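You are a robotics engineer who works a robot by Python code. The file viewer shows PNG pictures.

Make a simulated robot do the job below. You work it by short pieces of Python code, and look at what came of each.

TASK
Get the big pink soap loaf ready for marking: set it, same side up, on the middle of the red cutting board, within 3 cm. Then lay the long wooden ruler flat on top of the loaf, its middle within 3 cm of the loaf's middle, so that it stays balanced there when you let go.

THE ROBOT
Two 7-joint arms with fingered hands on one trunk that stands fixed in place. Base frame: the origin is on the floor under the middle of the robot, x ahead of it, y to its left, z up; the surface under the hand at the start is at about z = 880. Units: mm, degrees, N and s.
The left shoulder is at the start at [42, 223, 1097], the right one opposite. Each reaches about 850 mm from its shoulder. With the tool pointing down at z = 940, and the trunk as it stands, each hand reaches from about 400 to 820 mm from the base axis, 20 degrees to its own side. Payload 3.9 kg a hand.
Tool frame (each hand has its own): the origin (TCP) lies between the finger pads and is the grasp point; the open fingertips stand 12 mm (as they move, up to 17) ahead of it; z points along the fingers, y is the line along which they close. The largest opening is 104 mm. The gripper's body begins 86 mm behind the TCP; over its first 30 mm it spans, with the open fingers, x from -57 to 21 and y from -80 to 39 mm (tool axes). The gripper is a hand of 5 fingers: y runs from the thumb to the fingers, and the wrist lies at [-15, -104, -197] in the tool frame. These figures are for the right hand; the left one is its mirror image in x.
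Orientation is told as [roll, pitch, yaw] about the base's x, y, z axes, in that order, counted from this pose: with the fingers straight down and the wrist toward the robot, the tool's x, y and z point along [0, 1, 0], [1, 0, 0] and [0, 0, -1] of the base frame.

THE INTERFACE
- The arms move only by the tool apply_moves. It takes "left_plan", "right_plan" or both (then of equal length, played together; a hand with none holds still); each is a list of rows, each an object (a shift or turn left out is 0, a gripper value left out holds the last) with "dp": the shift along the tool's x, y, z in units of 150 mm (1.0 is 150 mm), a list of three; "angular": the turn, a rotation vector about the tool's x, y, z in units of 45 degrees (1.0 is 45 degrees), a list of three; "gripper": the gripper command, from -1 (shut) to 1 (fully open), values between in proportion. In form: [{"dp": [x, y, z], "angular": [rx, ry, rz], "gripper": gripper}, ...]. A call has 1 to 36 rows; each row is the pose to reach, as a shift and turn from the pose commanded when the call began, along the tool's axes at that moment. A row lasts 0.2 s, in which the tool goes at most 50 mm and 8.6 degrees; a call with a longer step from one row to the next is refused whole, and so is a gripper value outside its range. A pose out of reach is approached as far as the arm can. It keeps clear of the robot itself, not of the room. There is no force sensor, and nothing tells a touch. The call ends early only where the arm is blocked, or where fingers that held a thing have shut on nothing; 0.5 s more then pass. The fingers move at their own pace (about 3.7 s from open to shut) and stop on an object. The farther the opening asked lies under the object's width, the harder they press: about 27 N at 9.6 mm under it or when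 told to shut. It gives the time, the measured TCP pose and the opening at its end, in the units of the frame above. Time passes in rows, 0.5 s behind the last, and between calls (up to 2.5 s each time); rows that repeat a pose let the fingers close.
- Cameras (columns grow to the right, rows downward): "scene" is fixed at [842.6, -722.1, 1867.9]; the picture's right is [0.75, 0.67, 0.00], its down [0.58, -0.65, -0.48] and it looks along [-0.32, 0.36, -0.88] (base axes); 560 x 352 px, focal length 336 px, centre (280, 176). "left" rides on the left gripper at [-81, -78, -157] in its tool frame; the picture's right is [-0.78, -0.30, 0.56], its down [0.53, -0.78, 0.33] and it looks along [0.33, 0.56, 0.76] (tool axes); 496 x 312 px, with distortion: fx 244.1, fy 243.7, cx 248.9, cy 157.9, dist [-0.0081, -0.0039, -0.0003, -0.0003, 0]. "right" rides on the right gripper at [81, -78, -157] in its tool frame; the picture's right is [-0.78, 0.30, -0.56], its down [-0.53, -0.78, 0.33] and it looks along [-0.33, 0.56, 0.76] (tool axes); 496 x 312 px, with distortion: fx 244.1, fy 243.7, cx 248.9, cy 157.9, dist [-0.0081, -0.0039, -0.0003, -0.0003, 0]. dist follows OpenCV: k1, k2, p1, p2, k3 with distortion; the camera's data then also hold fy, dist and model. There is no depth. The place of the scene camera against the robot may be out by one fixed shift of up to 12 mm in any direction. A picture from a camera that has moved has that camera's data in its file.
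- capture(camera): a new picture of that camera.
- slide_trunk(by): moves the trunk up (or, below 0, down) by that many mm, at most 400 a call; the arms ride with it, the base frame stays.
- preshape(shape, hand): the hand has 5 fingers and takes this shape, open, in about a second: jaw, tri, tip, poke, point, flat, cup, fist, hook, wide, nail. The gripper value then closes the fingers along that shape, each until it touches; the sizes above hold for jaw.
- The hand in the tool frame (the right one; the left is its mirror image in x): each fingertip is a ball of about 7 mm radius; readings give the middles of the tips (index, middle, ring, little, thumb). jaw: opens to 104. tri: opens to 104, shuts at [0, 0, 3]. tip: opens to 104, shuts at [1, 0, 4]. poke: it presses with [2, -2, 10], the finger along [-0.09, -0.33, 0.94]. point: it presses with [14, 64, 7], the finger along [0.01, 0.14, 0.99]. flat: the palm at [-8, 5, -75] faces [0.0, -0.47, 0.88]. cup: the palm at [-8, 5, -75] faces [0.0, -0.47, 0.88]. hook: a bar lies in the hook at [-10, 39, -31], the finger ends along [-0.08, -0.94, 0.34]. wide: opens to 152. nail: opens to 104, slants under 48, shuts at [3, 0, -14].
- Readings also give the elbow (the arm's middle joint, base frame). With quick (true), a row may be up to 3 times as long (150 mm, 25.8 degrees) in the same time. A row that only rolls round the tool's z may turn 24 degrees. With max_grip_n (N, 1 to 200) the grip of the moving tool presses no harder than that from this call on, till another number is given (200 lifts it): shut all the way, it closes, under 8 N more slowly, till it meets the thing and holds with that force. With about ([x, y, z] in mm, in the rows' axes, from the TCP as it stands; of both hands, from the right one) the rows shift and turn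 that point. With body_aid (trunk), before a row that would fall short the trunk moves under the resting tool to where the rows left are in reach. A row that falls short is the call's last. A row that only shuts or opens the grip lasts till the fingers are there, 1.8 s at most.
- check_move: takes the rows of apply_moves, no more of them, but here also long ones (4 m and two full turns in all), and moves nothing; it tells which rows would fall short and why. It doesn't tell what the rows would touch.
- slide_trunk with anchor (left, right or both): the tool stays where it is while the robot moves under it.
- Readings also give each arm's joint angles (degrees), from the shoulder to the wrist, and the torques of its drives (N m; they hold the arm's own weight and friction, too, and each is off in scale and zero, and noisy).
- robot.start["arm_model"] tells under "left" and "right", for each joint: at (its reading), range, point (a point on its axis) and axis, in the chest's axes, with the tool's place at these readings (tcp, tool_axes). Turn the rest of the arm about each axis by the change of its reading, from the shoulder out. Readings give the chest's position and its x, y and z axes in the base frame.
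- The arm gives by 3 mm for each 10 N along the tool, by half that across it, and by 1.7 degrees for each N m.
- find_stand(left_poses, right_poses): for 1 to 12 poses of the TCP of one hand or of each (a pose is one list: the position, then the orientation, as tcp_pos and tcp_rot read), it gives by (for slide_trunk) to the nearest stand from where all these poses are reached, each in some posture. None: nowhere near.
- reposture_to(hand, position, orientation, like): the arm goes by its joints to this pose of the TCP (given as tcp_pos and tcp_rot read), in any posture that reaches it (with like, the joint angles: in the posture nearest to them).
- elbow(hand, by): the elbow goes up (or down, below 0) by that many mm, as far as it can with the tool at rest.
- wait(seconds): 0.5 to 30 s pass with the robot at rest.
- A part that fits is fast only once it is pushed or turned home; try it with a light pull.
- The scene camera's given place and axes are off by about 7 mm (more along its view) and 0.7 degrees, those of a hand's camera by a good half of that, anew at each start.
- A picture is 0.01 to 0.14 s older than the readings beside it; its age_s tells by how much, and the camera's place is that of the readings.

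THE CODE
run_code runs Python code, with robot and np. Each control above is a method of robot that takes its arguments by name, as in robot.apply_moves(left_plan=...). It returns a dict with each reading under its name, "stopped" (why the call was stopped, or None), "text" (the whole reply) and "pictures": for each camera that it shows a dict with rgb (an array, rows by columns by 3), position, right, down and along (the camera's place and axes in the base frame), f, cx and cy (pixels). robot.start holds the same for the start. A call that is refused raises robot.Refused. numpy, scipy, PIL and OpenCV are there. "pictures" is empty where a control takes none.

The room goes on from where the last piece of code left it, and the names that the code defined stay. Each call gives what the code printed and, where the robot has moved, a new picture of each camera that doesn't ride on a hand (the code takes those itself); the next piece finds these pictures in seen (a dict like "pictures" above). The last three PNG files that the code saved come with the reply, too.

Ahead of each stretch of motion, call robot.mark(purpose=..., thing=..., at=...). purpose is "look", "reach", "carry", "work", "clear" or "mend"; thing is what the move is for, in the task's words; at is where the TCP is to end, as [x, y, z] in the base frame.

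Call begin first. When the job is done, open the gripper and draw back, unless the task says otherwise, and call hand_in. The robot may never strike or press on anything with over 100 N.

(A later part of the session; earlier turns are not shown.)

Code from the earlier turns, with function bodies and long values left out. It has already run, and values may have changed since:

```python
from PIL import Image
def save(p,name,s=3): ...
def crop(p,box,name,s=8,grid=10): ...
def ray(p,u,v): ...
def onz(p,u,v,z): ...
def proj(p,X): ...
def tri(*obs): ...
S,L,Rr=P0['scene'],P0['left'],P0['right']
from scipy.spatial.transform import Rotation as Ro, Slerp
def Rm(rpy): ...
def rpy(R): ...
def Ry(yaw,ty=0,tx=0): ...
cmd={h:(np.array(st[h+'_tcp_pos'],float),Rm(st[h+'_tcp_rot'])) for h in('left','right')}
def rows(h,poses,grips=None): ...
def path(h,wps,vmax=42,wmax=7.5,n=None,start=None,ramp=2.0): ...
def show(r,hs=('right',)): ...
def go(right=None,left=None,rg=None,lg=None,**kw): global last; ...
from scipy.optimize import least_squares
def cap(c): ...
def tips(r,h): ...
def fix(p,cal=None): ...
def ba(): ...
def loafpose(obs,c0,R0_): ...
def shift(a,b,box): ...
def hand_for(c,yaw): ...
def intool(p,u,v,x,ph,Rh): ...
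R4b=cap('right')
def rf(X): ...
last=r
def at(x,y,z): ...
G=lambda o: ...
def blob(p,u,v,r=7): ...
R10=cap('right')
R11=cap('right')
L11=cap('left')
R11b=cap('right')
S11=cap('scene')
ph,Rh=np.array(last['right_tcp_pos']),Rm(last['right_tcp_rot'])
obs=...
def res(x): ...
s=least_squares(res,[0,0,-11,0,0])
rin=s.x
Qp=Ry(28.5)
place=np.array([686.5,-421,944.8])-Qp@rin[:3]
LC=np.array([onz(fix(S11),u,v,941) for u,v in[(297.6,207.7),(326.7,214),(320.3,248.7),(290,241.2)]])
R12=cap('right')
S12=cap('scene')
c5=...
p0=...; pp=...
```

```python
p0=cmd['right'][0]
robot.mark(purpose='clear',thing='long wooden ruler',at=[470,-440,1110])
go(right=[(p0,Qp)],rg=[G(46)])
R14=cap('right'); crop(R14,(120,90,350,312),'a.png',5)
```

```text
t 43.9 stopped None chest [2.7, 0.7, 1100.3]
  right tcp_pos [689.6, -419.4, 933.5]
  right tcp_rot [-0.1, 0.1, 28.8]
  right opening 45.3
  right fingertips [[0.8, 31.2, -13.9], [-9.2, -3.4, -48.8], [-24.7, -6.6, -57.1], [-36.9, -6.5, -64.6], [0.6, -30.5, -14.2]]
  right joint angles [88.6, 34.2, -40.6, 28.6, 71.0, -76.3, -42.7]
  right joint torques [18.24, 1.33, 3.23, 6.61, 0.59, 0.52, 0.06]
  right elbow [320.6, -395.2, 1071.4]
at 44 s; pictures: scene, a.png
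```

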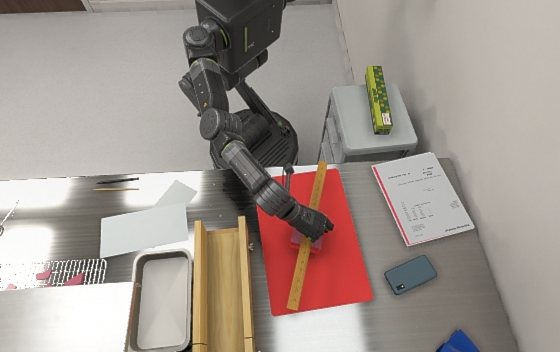

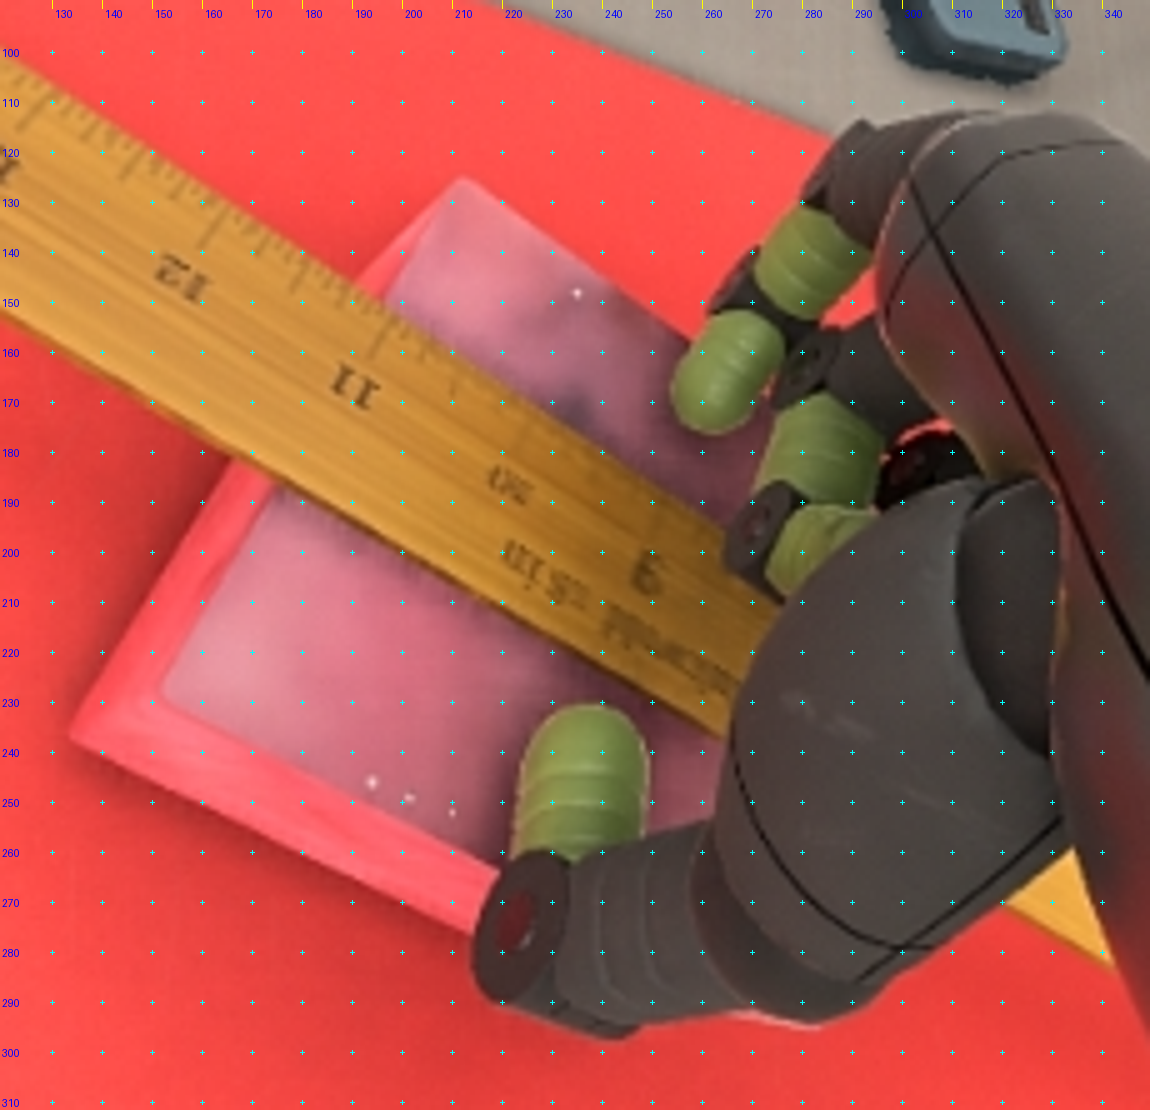

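```python
p0=cmd['right'][0]
pp=path('right',[(p0+[0,0,28],Qp),(p0+[-25,2,85],Ry(26)),([490,-430,1110],Ry(12))],vmax=40,ramp=2.5)
print(robot.check_move(right_plan=rows('right',pp))['text'],[p[0] for p in pp])
robot.mark(purpose='clear',thing='long wooden ruler',at=[490,-430,1110])
go(right=pp,rg=[None,None]+[1]*(len(pp)-2))
S15=cap('scene'); R15=cap('right'); crop(S15,(230,130,400,335),'a.png',6); save(R15,'b.png')
Image.fromarray(np.vstack([S['rgb'],S15['rgb']])).resize((1120,1408),Image.BICUBIC).save('c.png')
```

```text
every row is in reach
right fingertips at the last pose, as now bent (base frame): [[520.0, -421.0, 1125.0], [489.0, -438.0, 1159.0], [488.0, -455.0, 1169.0], [490.0, -466.0, 1175.0], [459.0, -434.0, 1125.0]] [array([ 689.3, -420. ,  941.7]), array([ 689.2, -420. ,  965.3]), array([ 677. , -418.6, 1000.1]), array([ 653.6, -418.1, 1031.4]), array([ 624.8, -419.1, 1057.9]), array([ 592.1, -421. , 1079.3]), array([ 556.5, -423.7, 1095.3]), array([ 520.8, -426.9, 1105.4]), array([ 497.7, -429.2, 1109.2]), array([ 490., -430., 1110.])]
t 46.9 stopped None chest [2.8, 1.1, 1100.9]
  right tcp_pos [487.8, -429.4, 1109.9]
  right tcp_rot [0.1, -0.1, 12.0]
  right opening 96.8
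  right fingertips [[0.5, 56.9, 3.0], [-9.0, -2.4, -46.8], [-25.0, -6.0, -54.9], [-36.2, -7.8, -62.6], [1.5, -60.7, 1.5]]
  right joint angles [87.0, 66.3, -34.8, 90.3, 80.0, -99.7, 5.6]
  right joint torques [10.76, 2.8, 5.68, 2.14, -0.05, 0.76, 0.1]
  right elbow [187.7, -518.1, 1091.3]
at 47 s; pictures: scene, a.png, b.png, c.png
```

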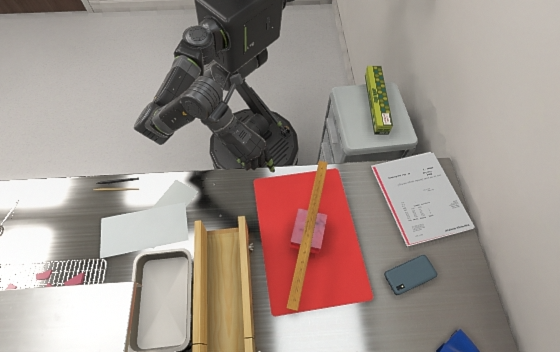

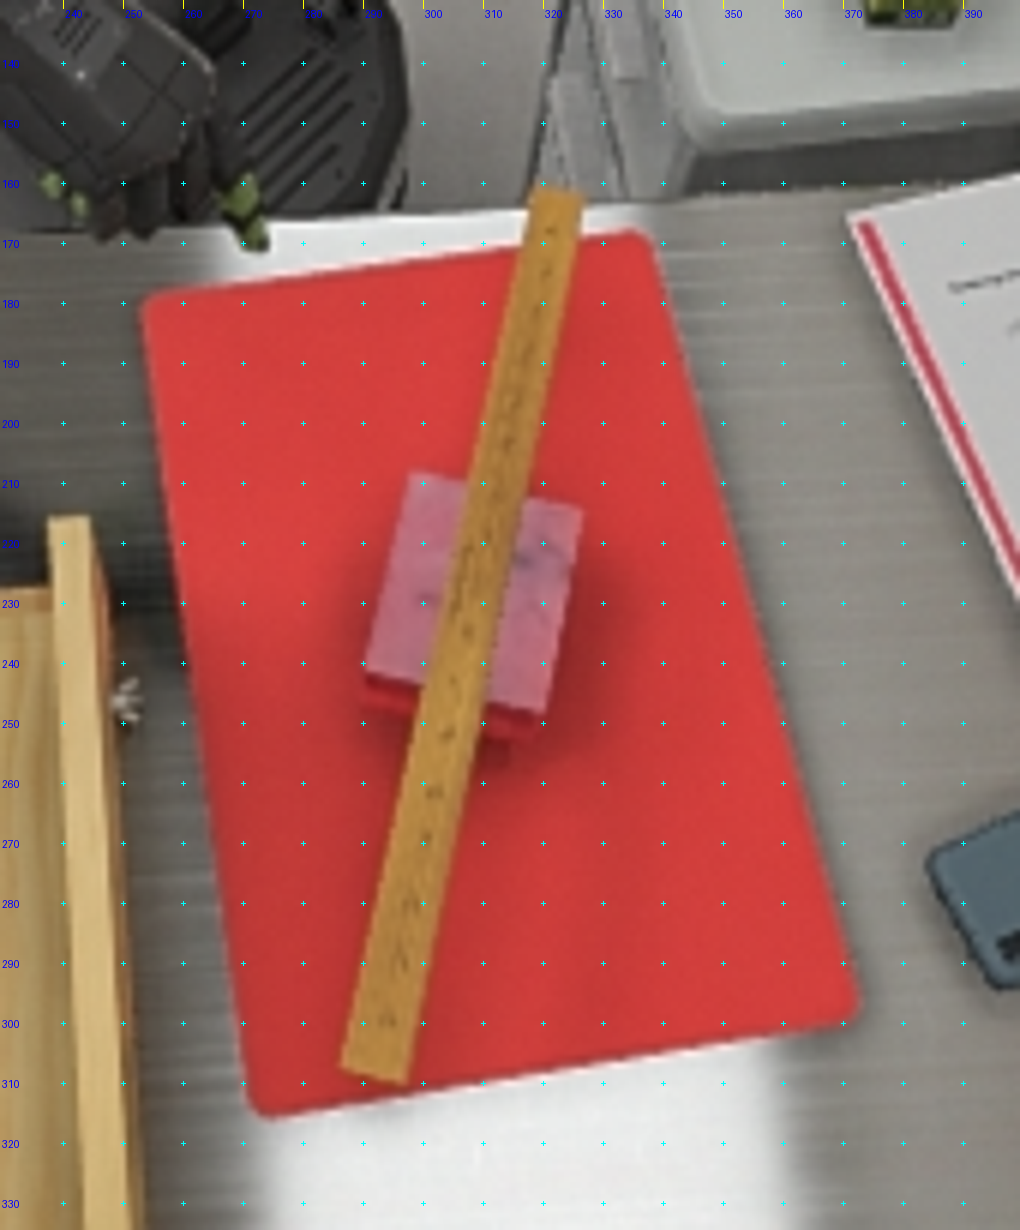

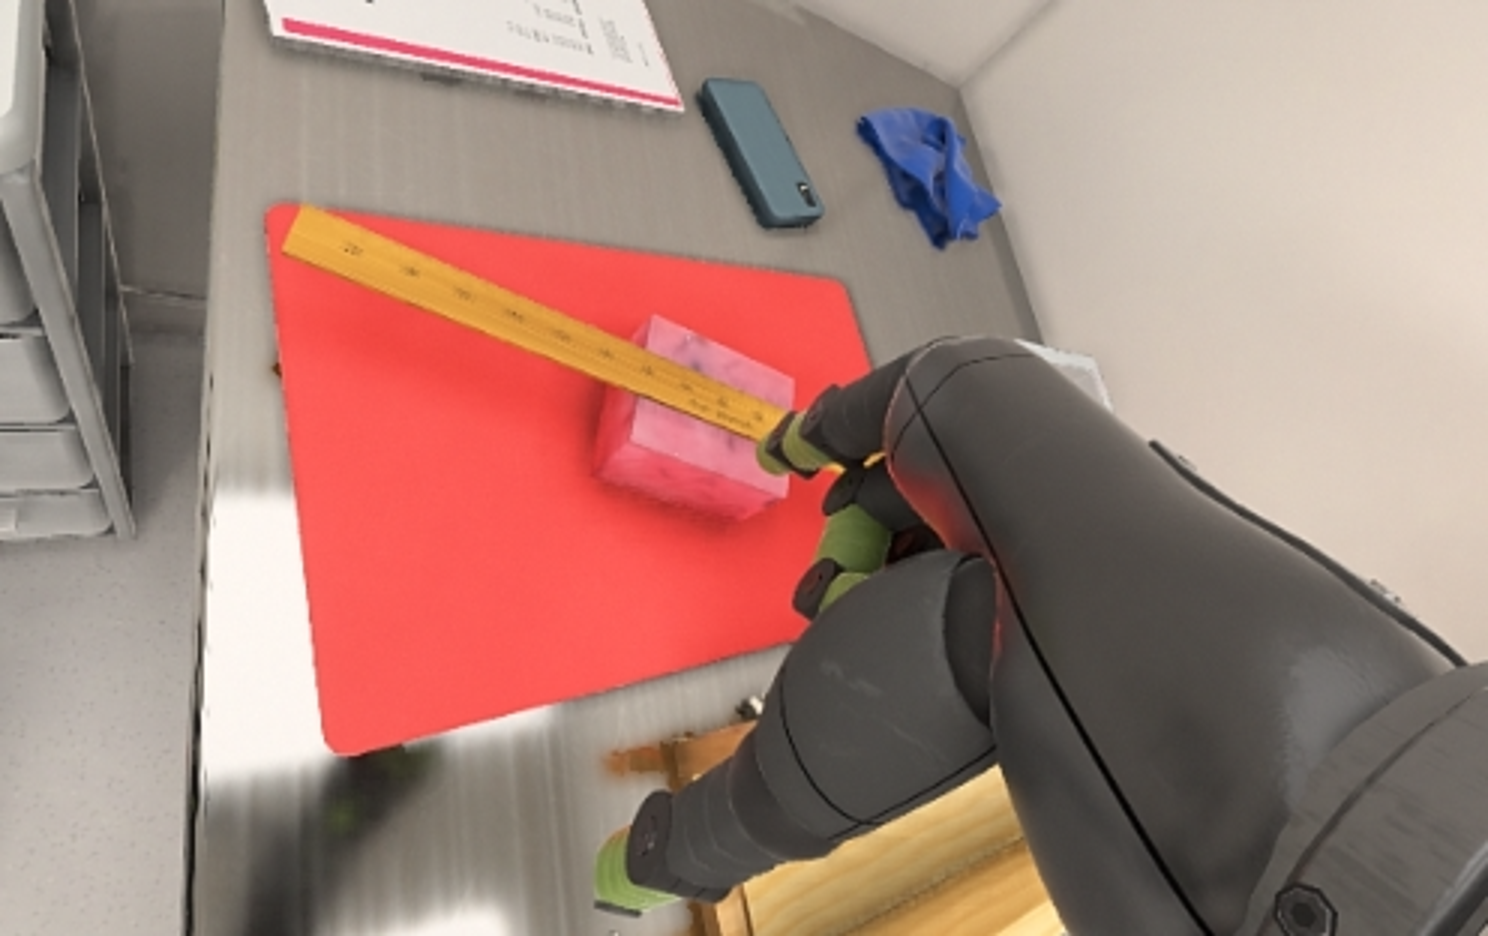

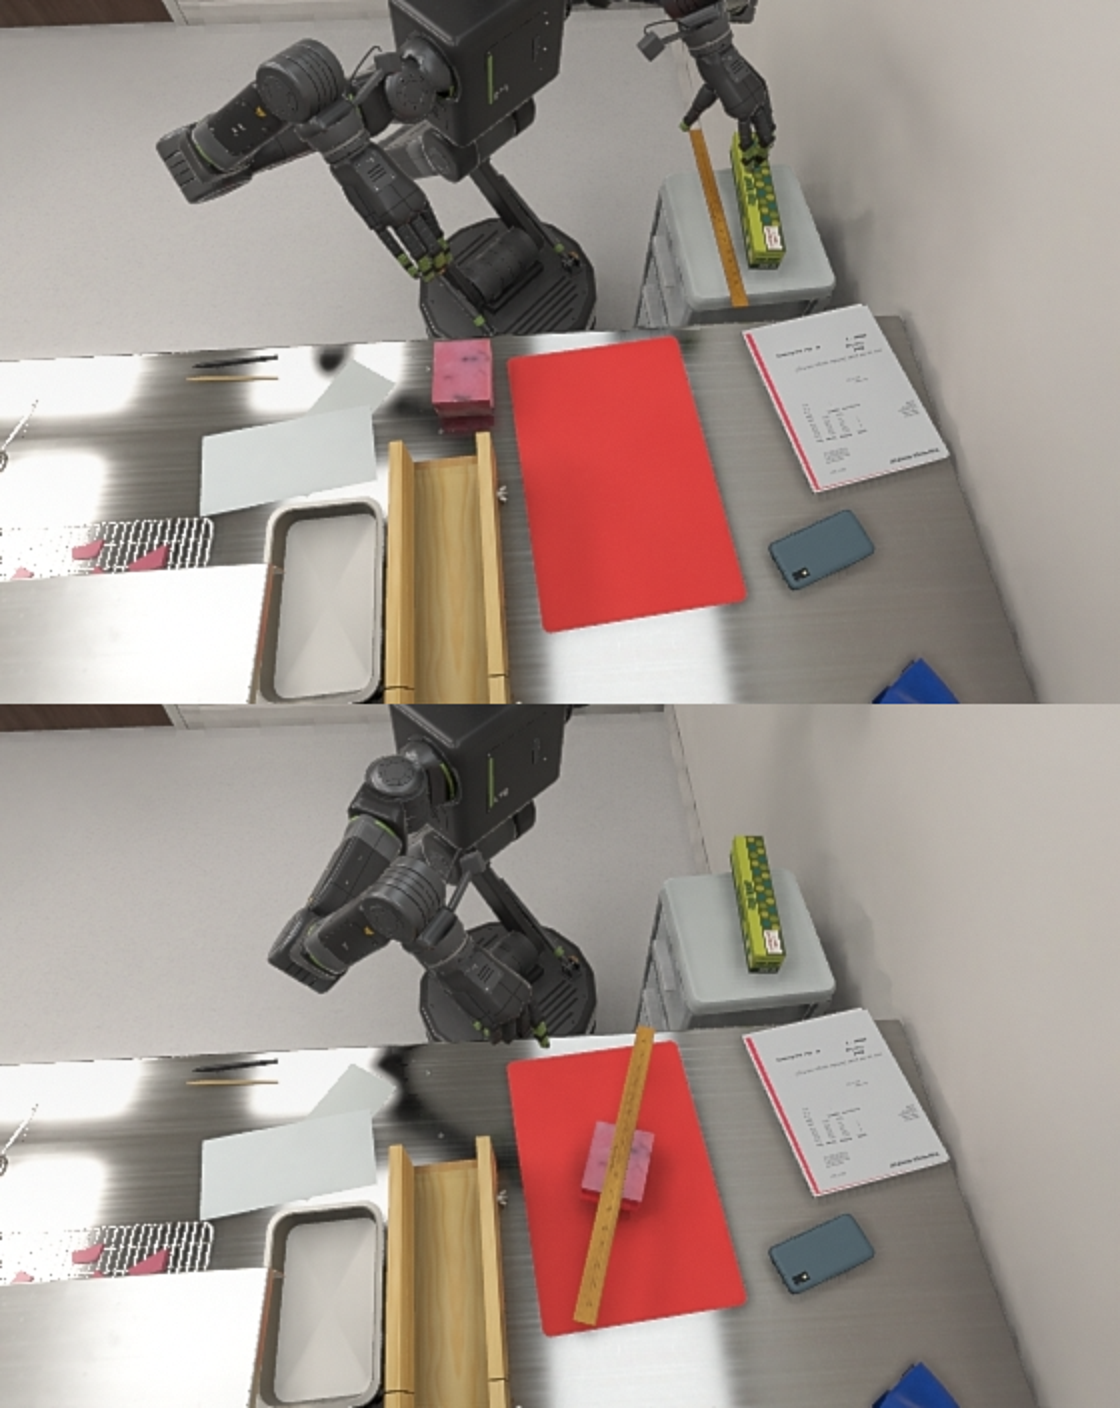

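```python
F=fix(S15)
b=np.mean([onz(F,u,v,883) for u,v in [(338,166.3),(252.8,178.5),(271.3,316.5),(373.7,299.5)]],0)
l=np.mean([onz(F,u,v,941) for u,v in [(297.7,207.7),(326.7,214.3),(320.3,248.7),(290.2,241.2)]],0)
rr=np.array([onz(F,u,v,945) for u,v in [(318,160),(327,161.8),(297.2,310.3),(286,307.3)]]); r_=rr.mean(0)
print(b,l,r_,'loaf-board',np.linalg.norm((l-b)[:2]),'ruler-loaf',np.linalg.norm((r_-l)[:2]),'len',np.linalg.norm(rr[0]-rr[3]))
print('near end height',tri((F,318,160),(fix(R15),93.3,83)))
S16=cap('scene'); print(np.abs(S16['rgb'][160:315,280:335].astype(int)-S15['rgb'][160:315,280:335]).mean())
```

```text
[ 686.3 -419.3  883. ] [ 685.9 -422.8  941. ] [ 685.  -422.2  945. ] loaf-board 3.5285399023520596 ruler-loaf 1.035088353878411 len 456.08134613917275
near end height (array([ 564.8, -226.8,  945.2]), [1.0, 1.0])
0.8100879765395894
at 49 s; pictures: none, as the robot has not moved
```

Request:
hand_in()

```text
Handed in.
```

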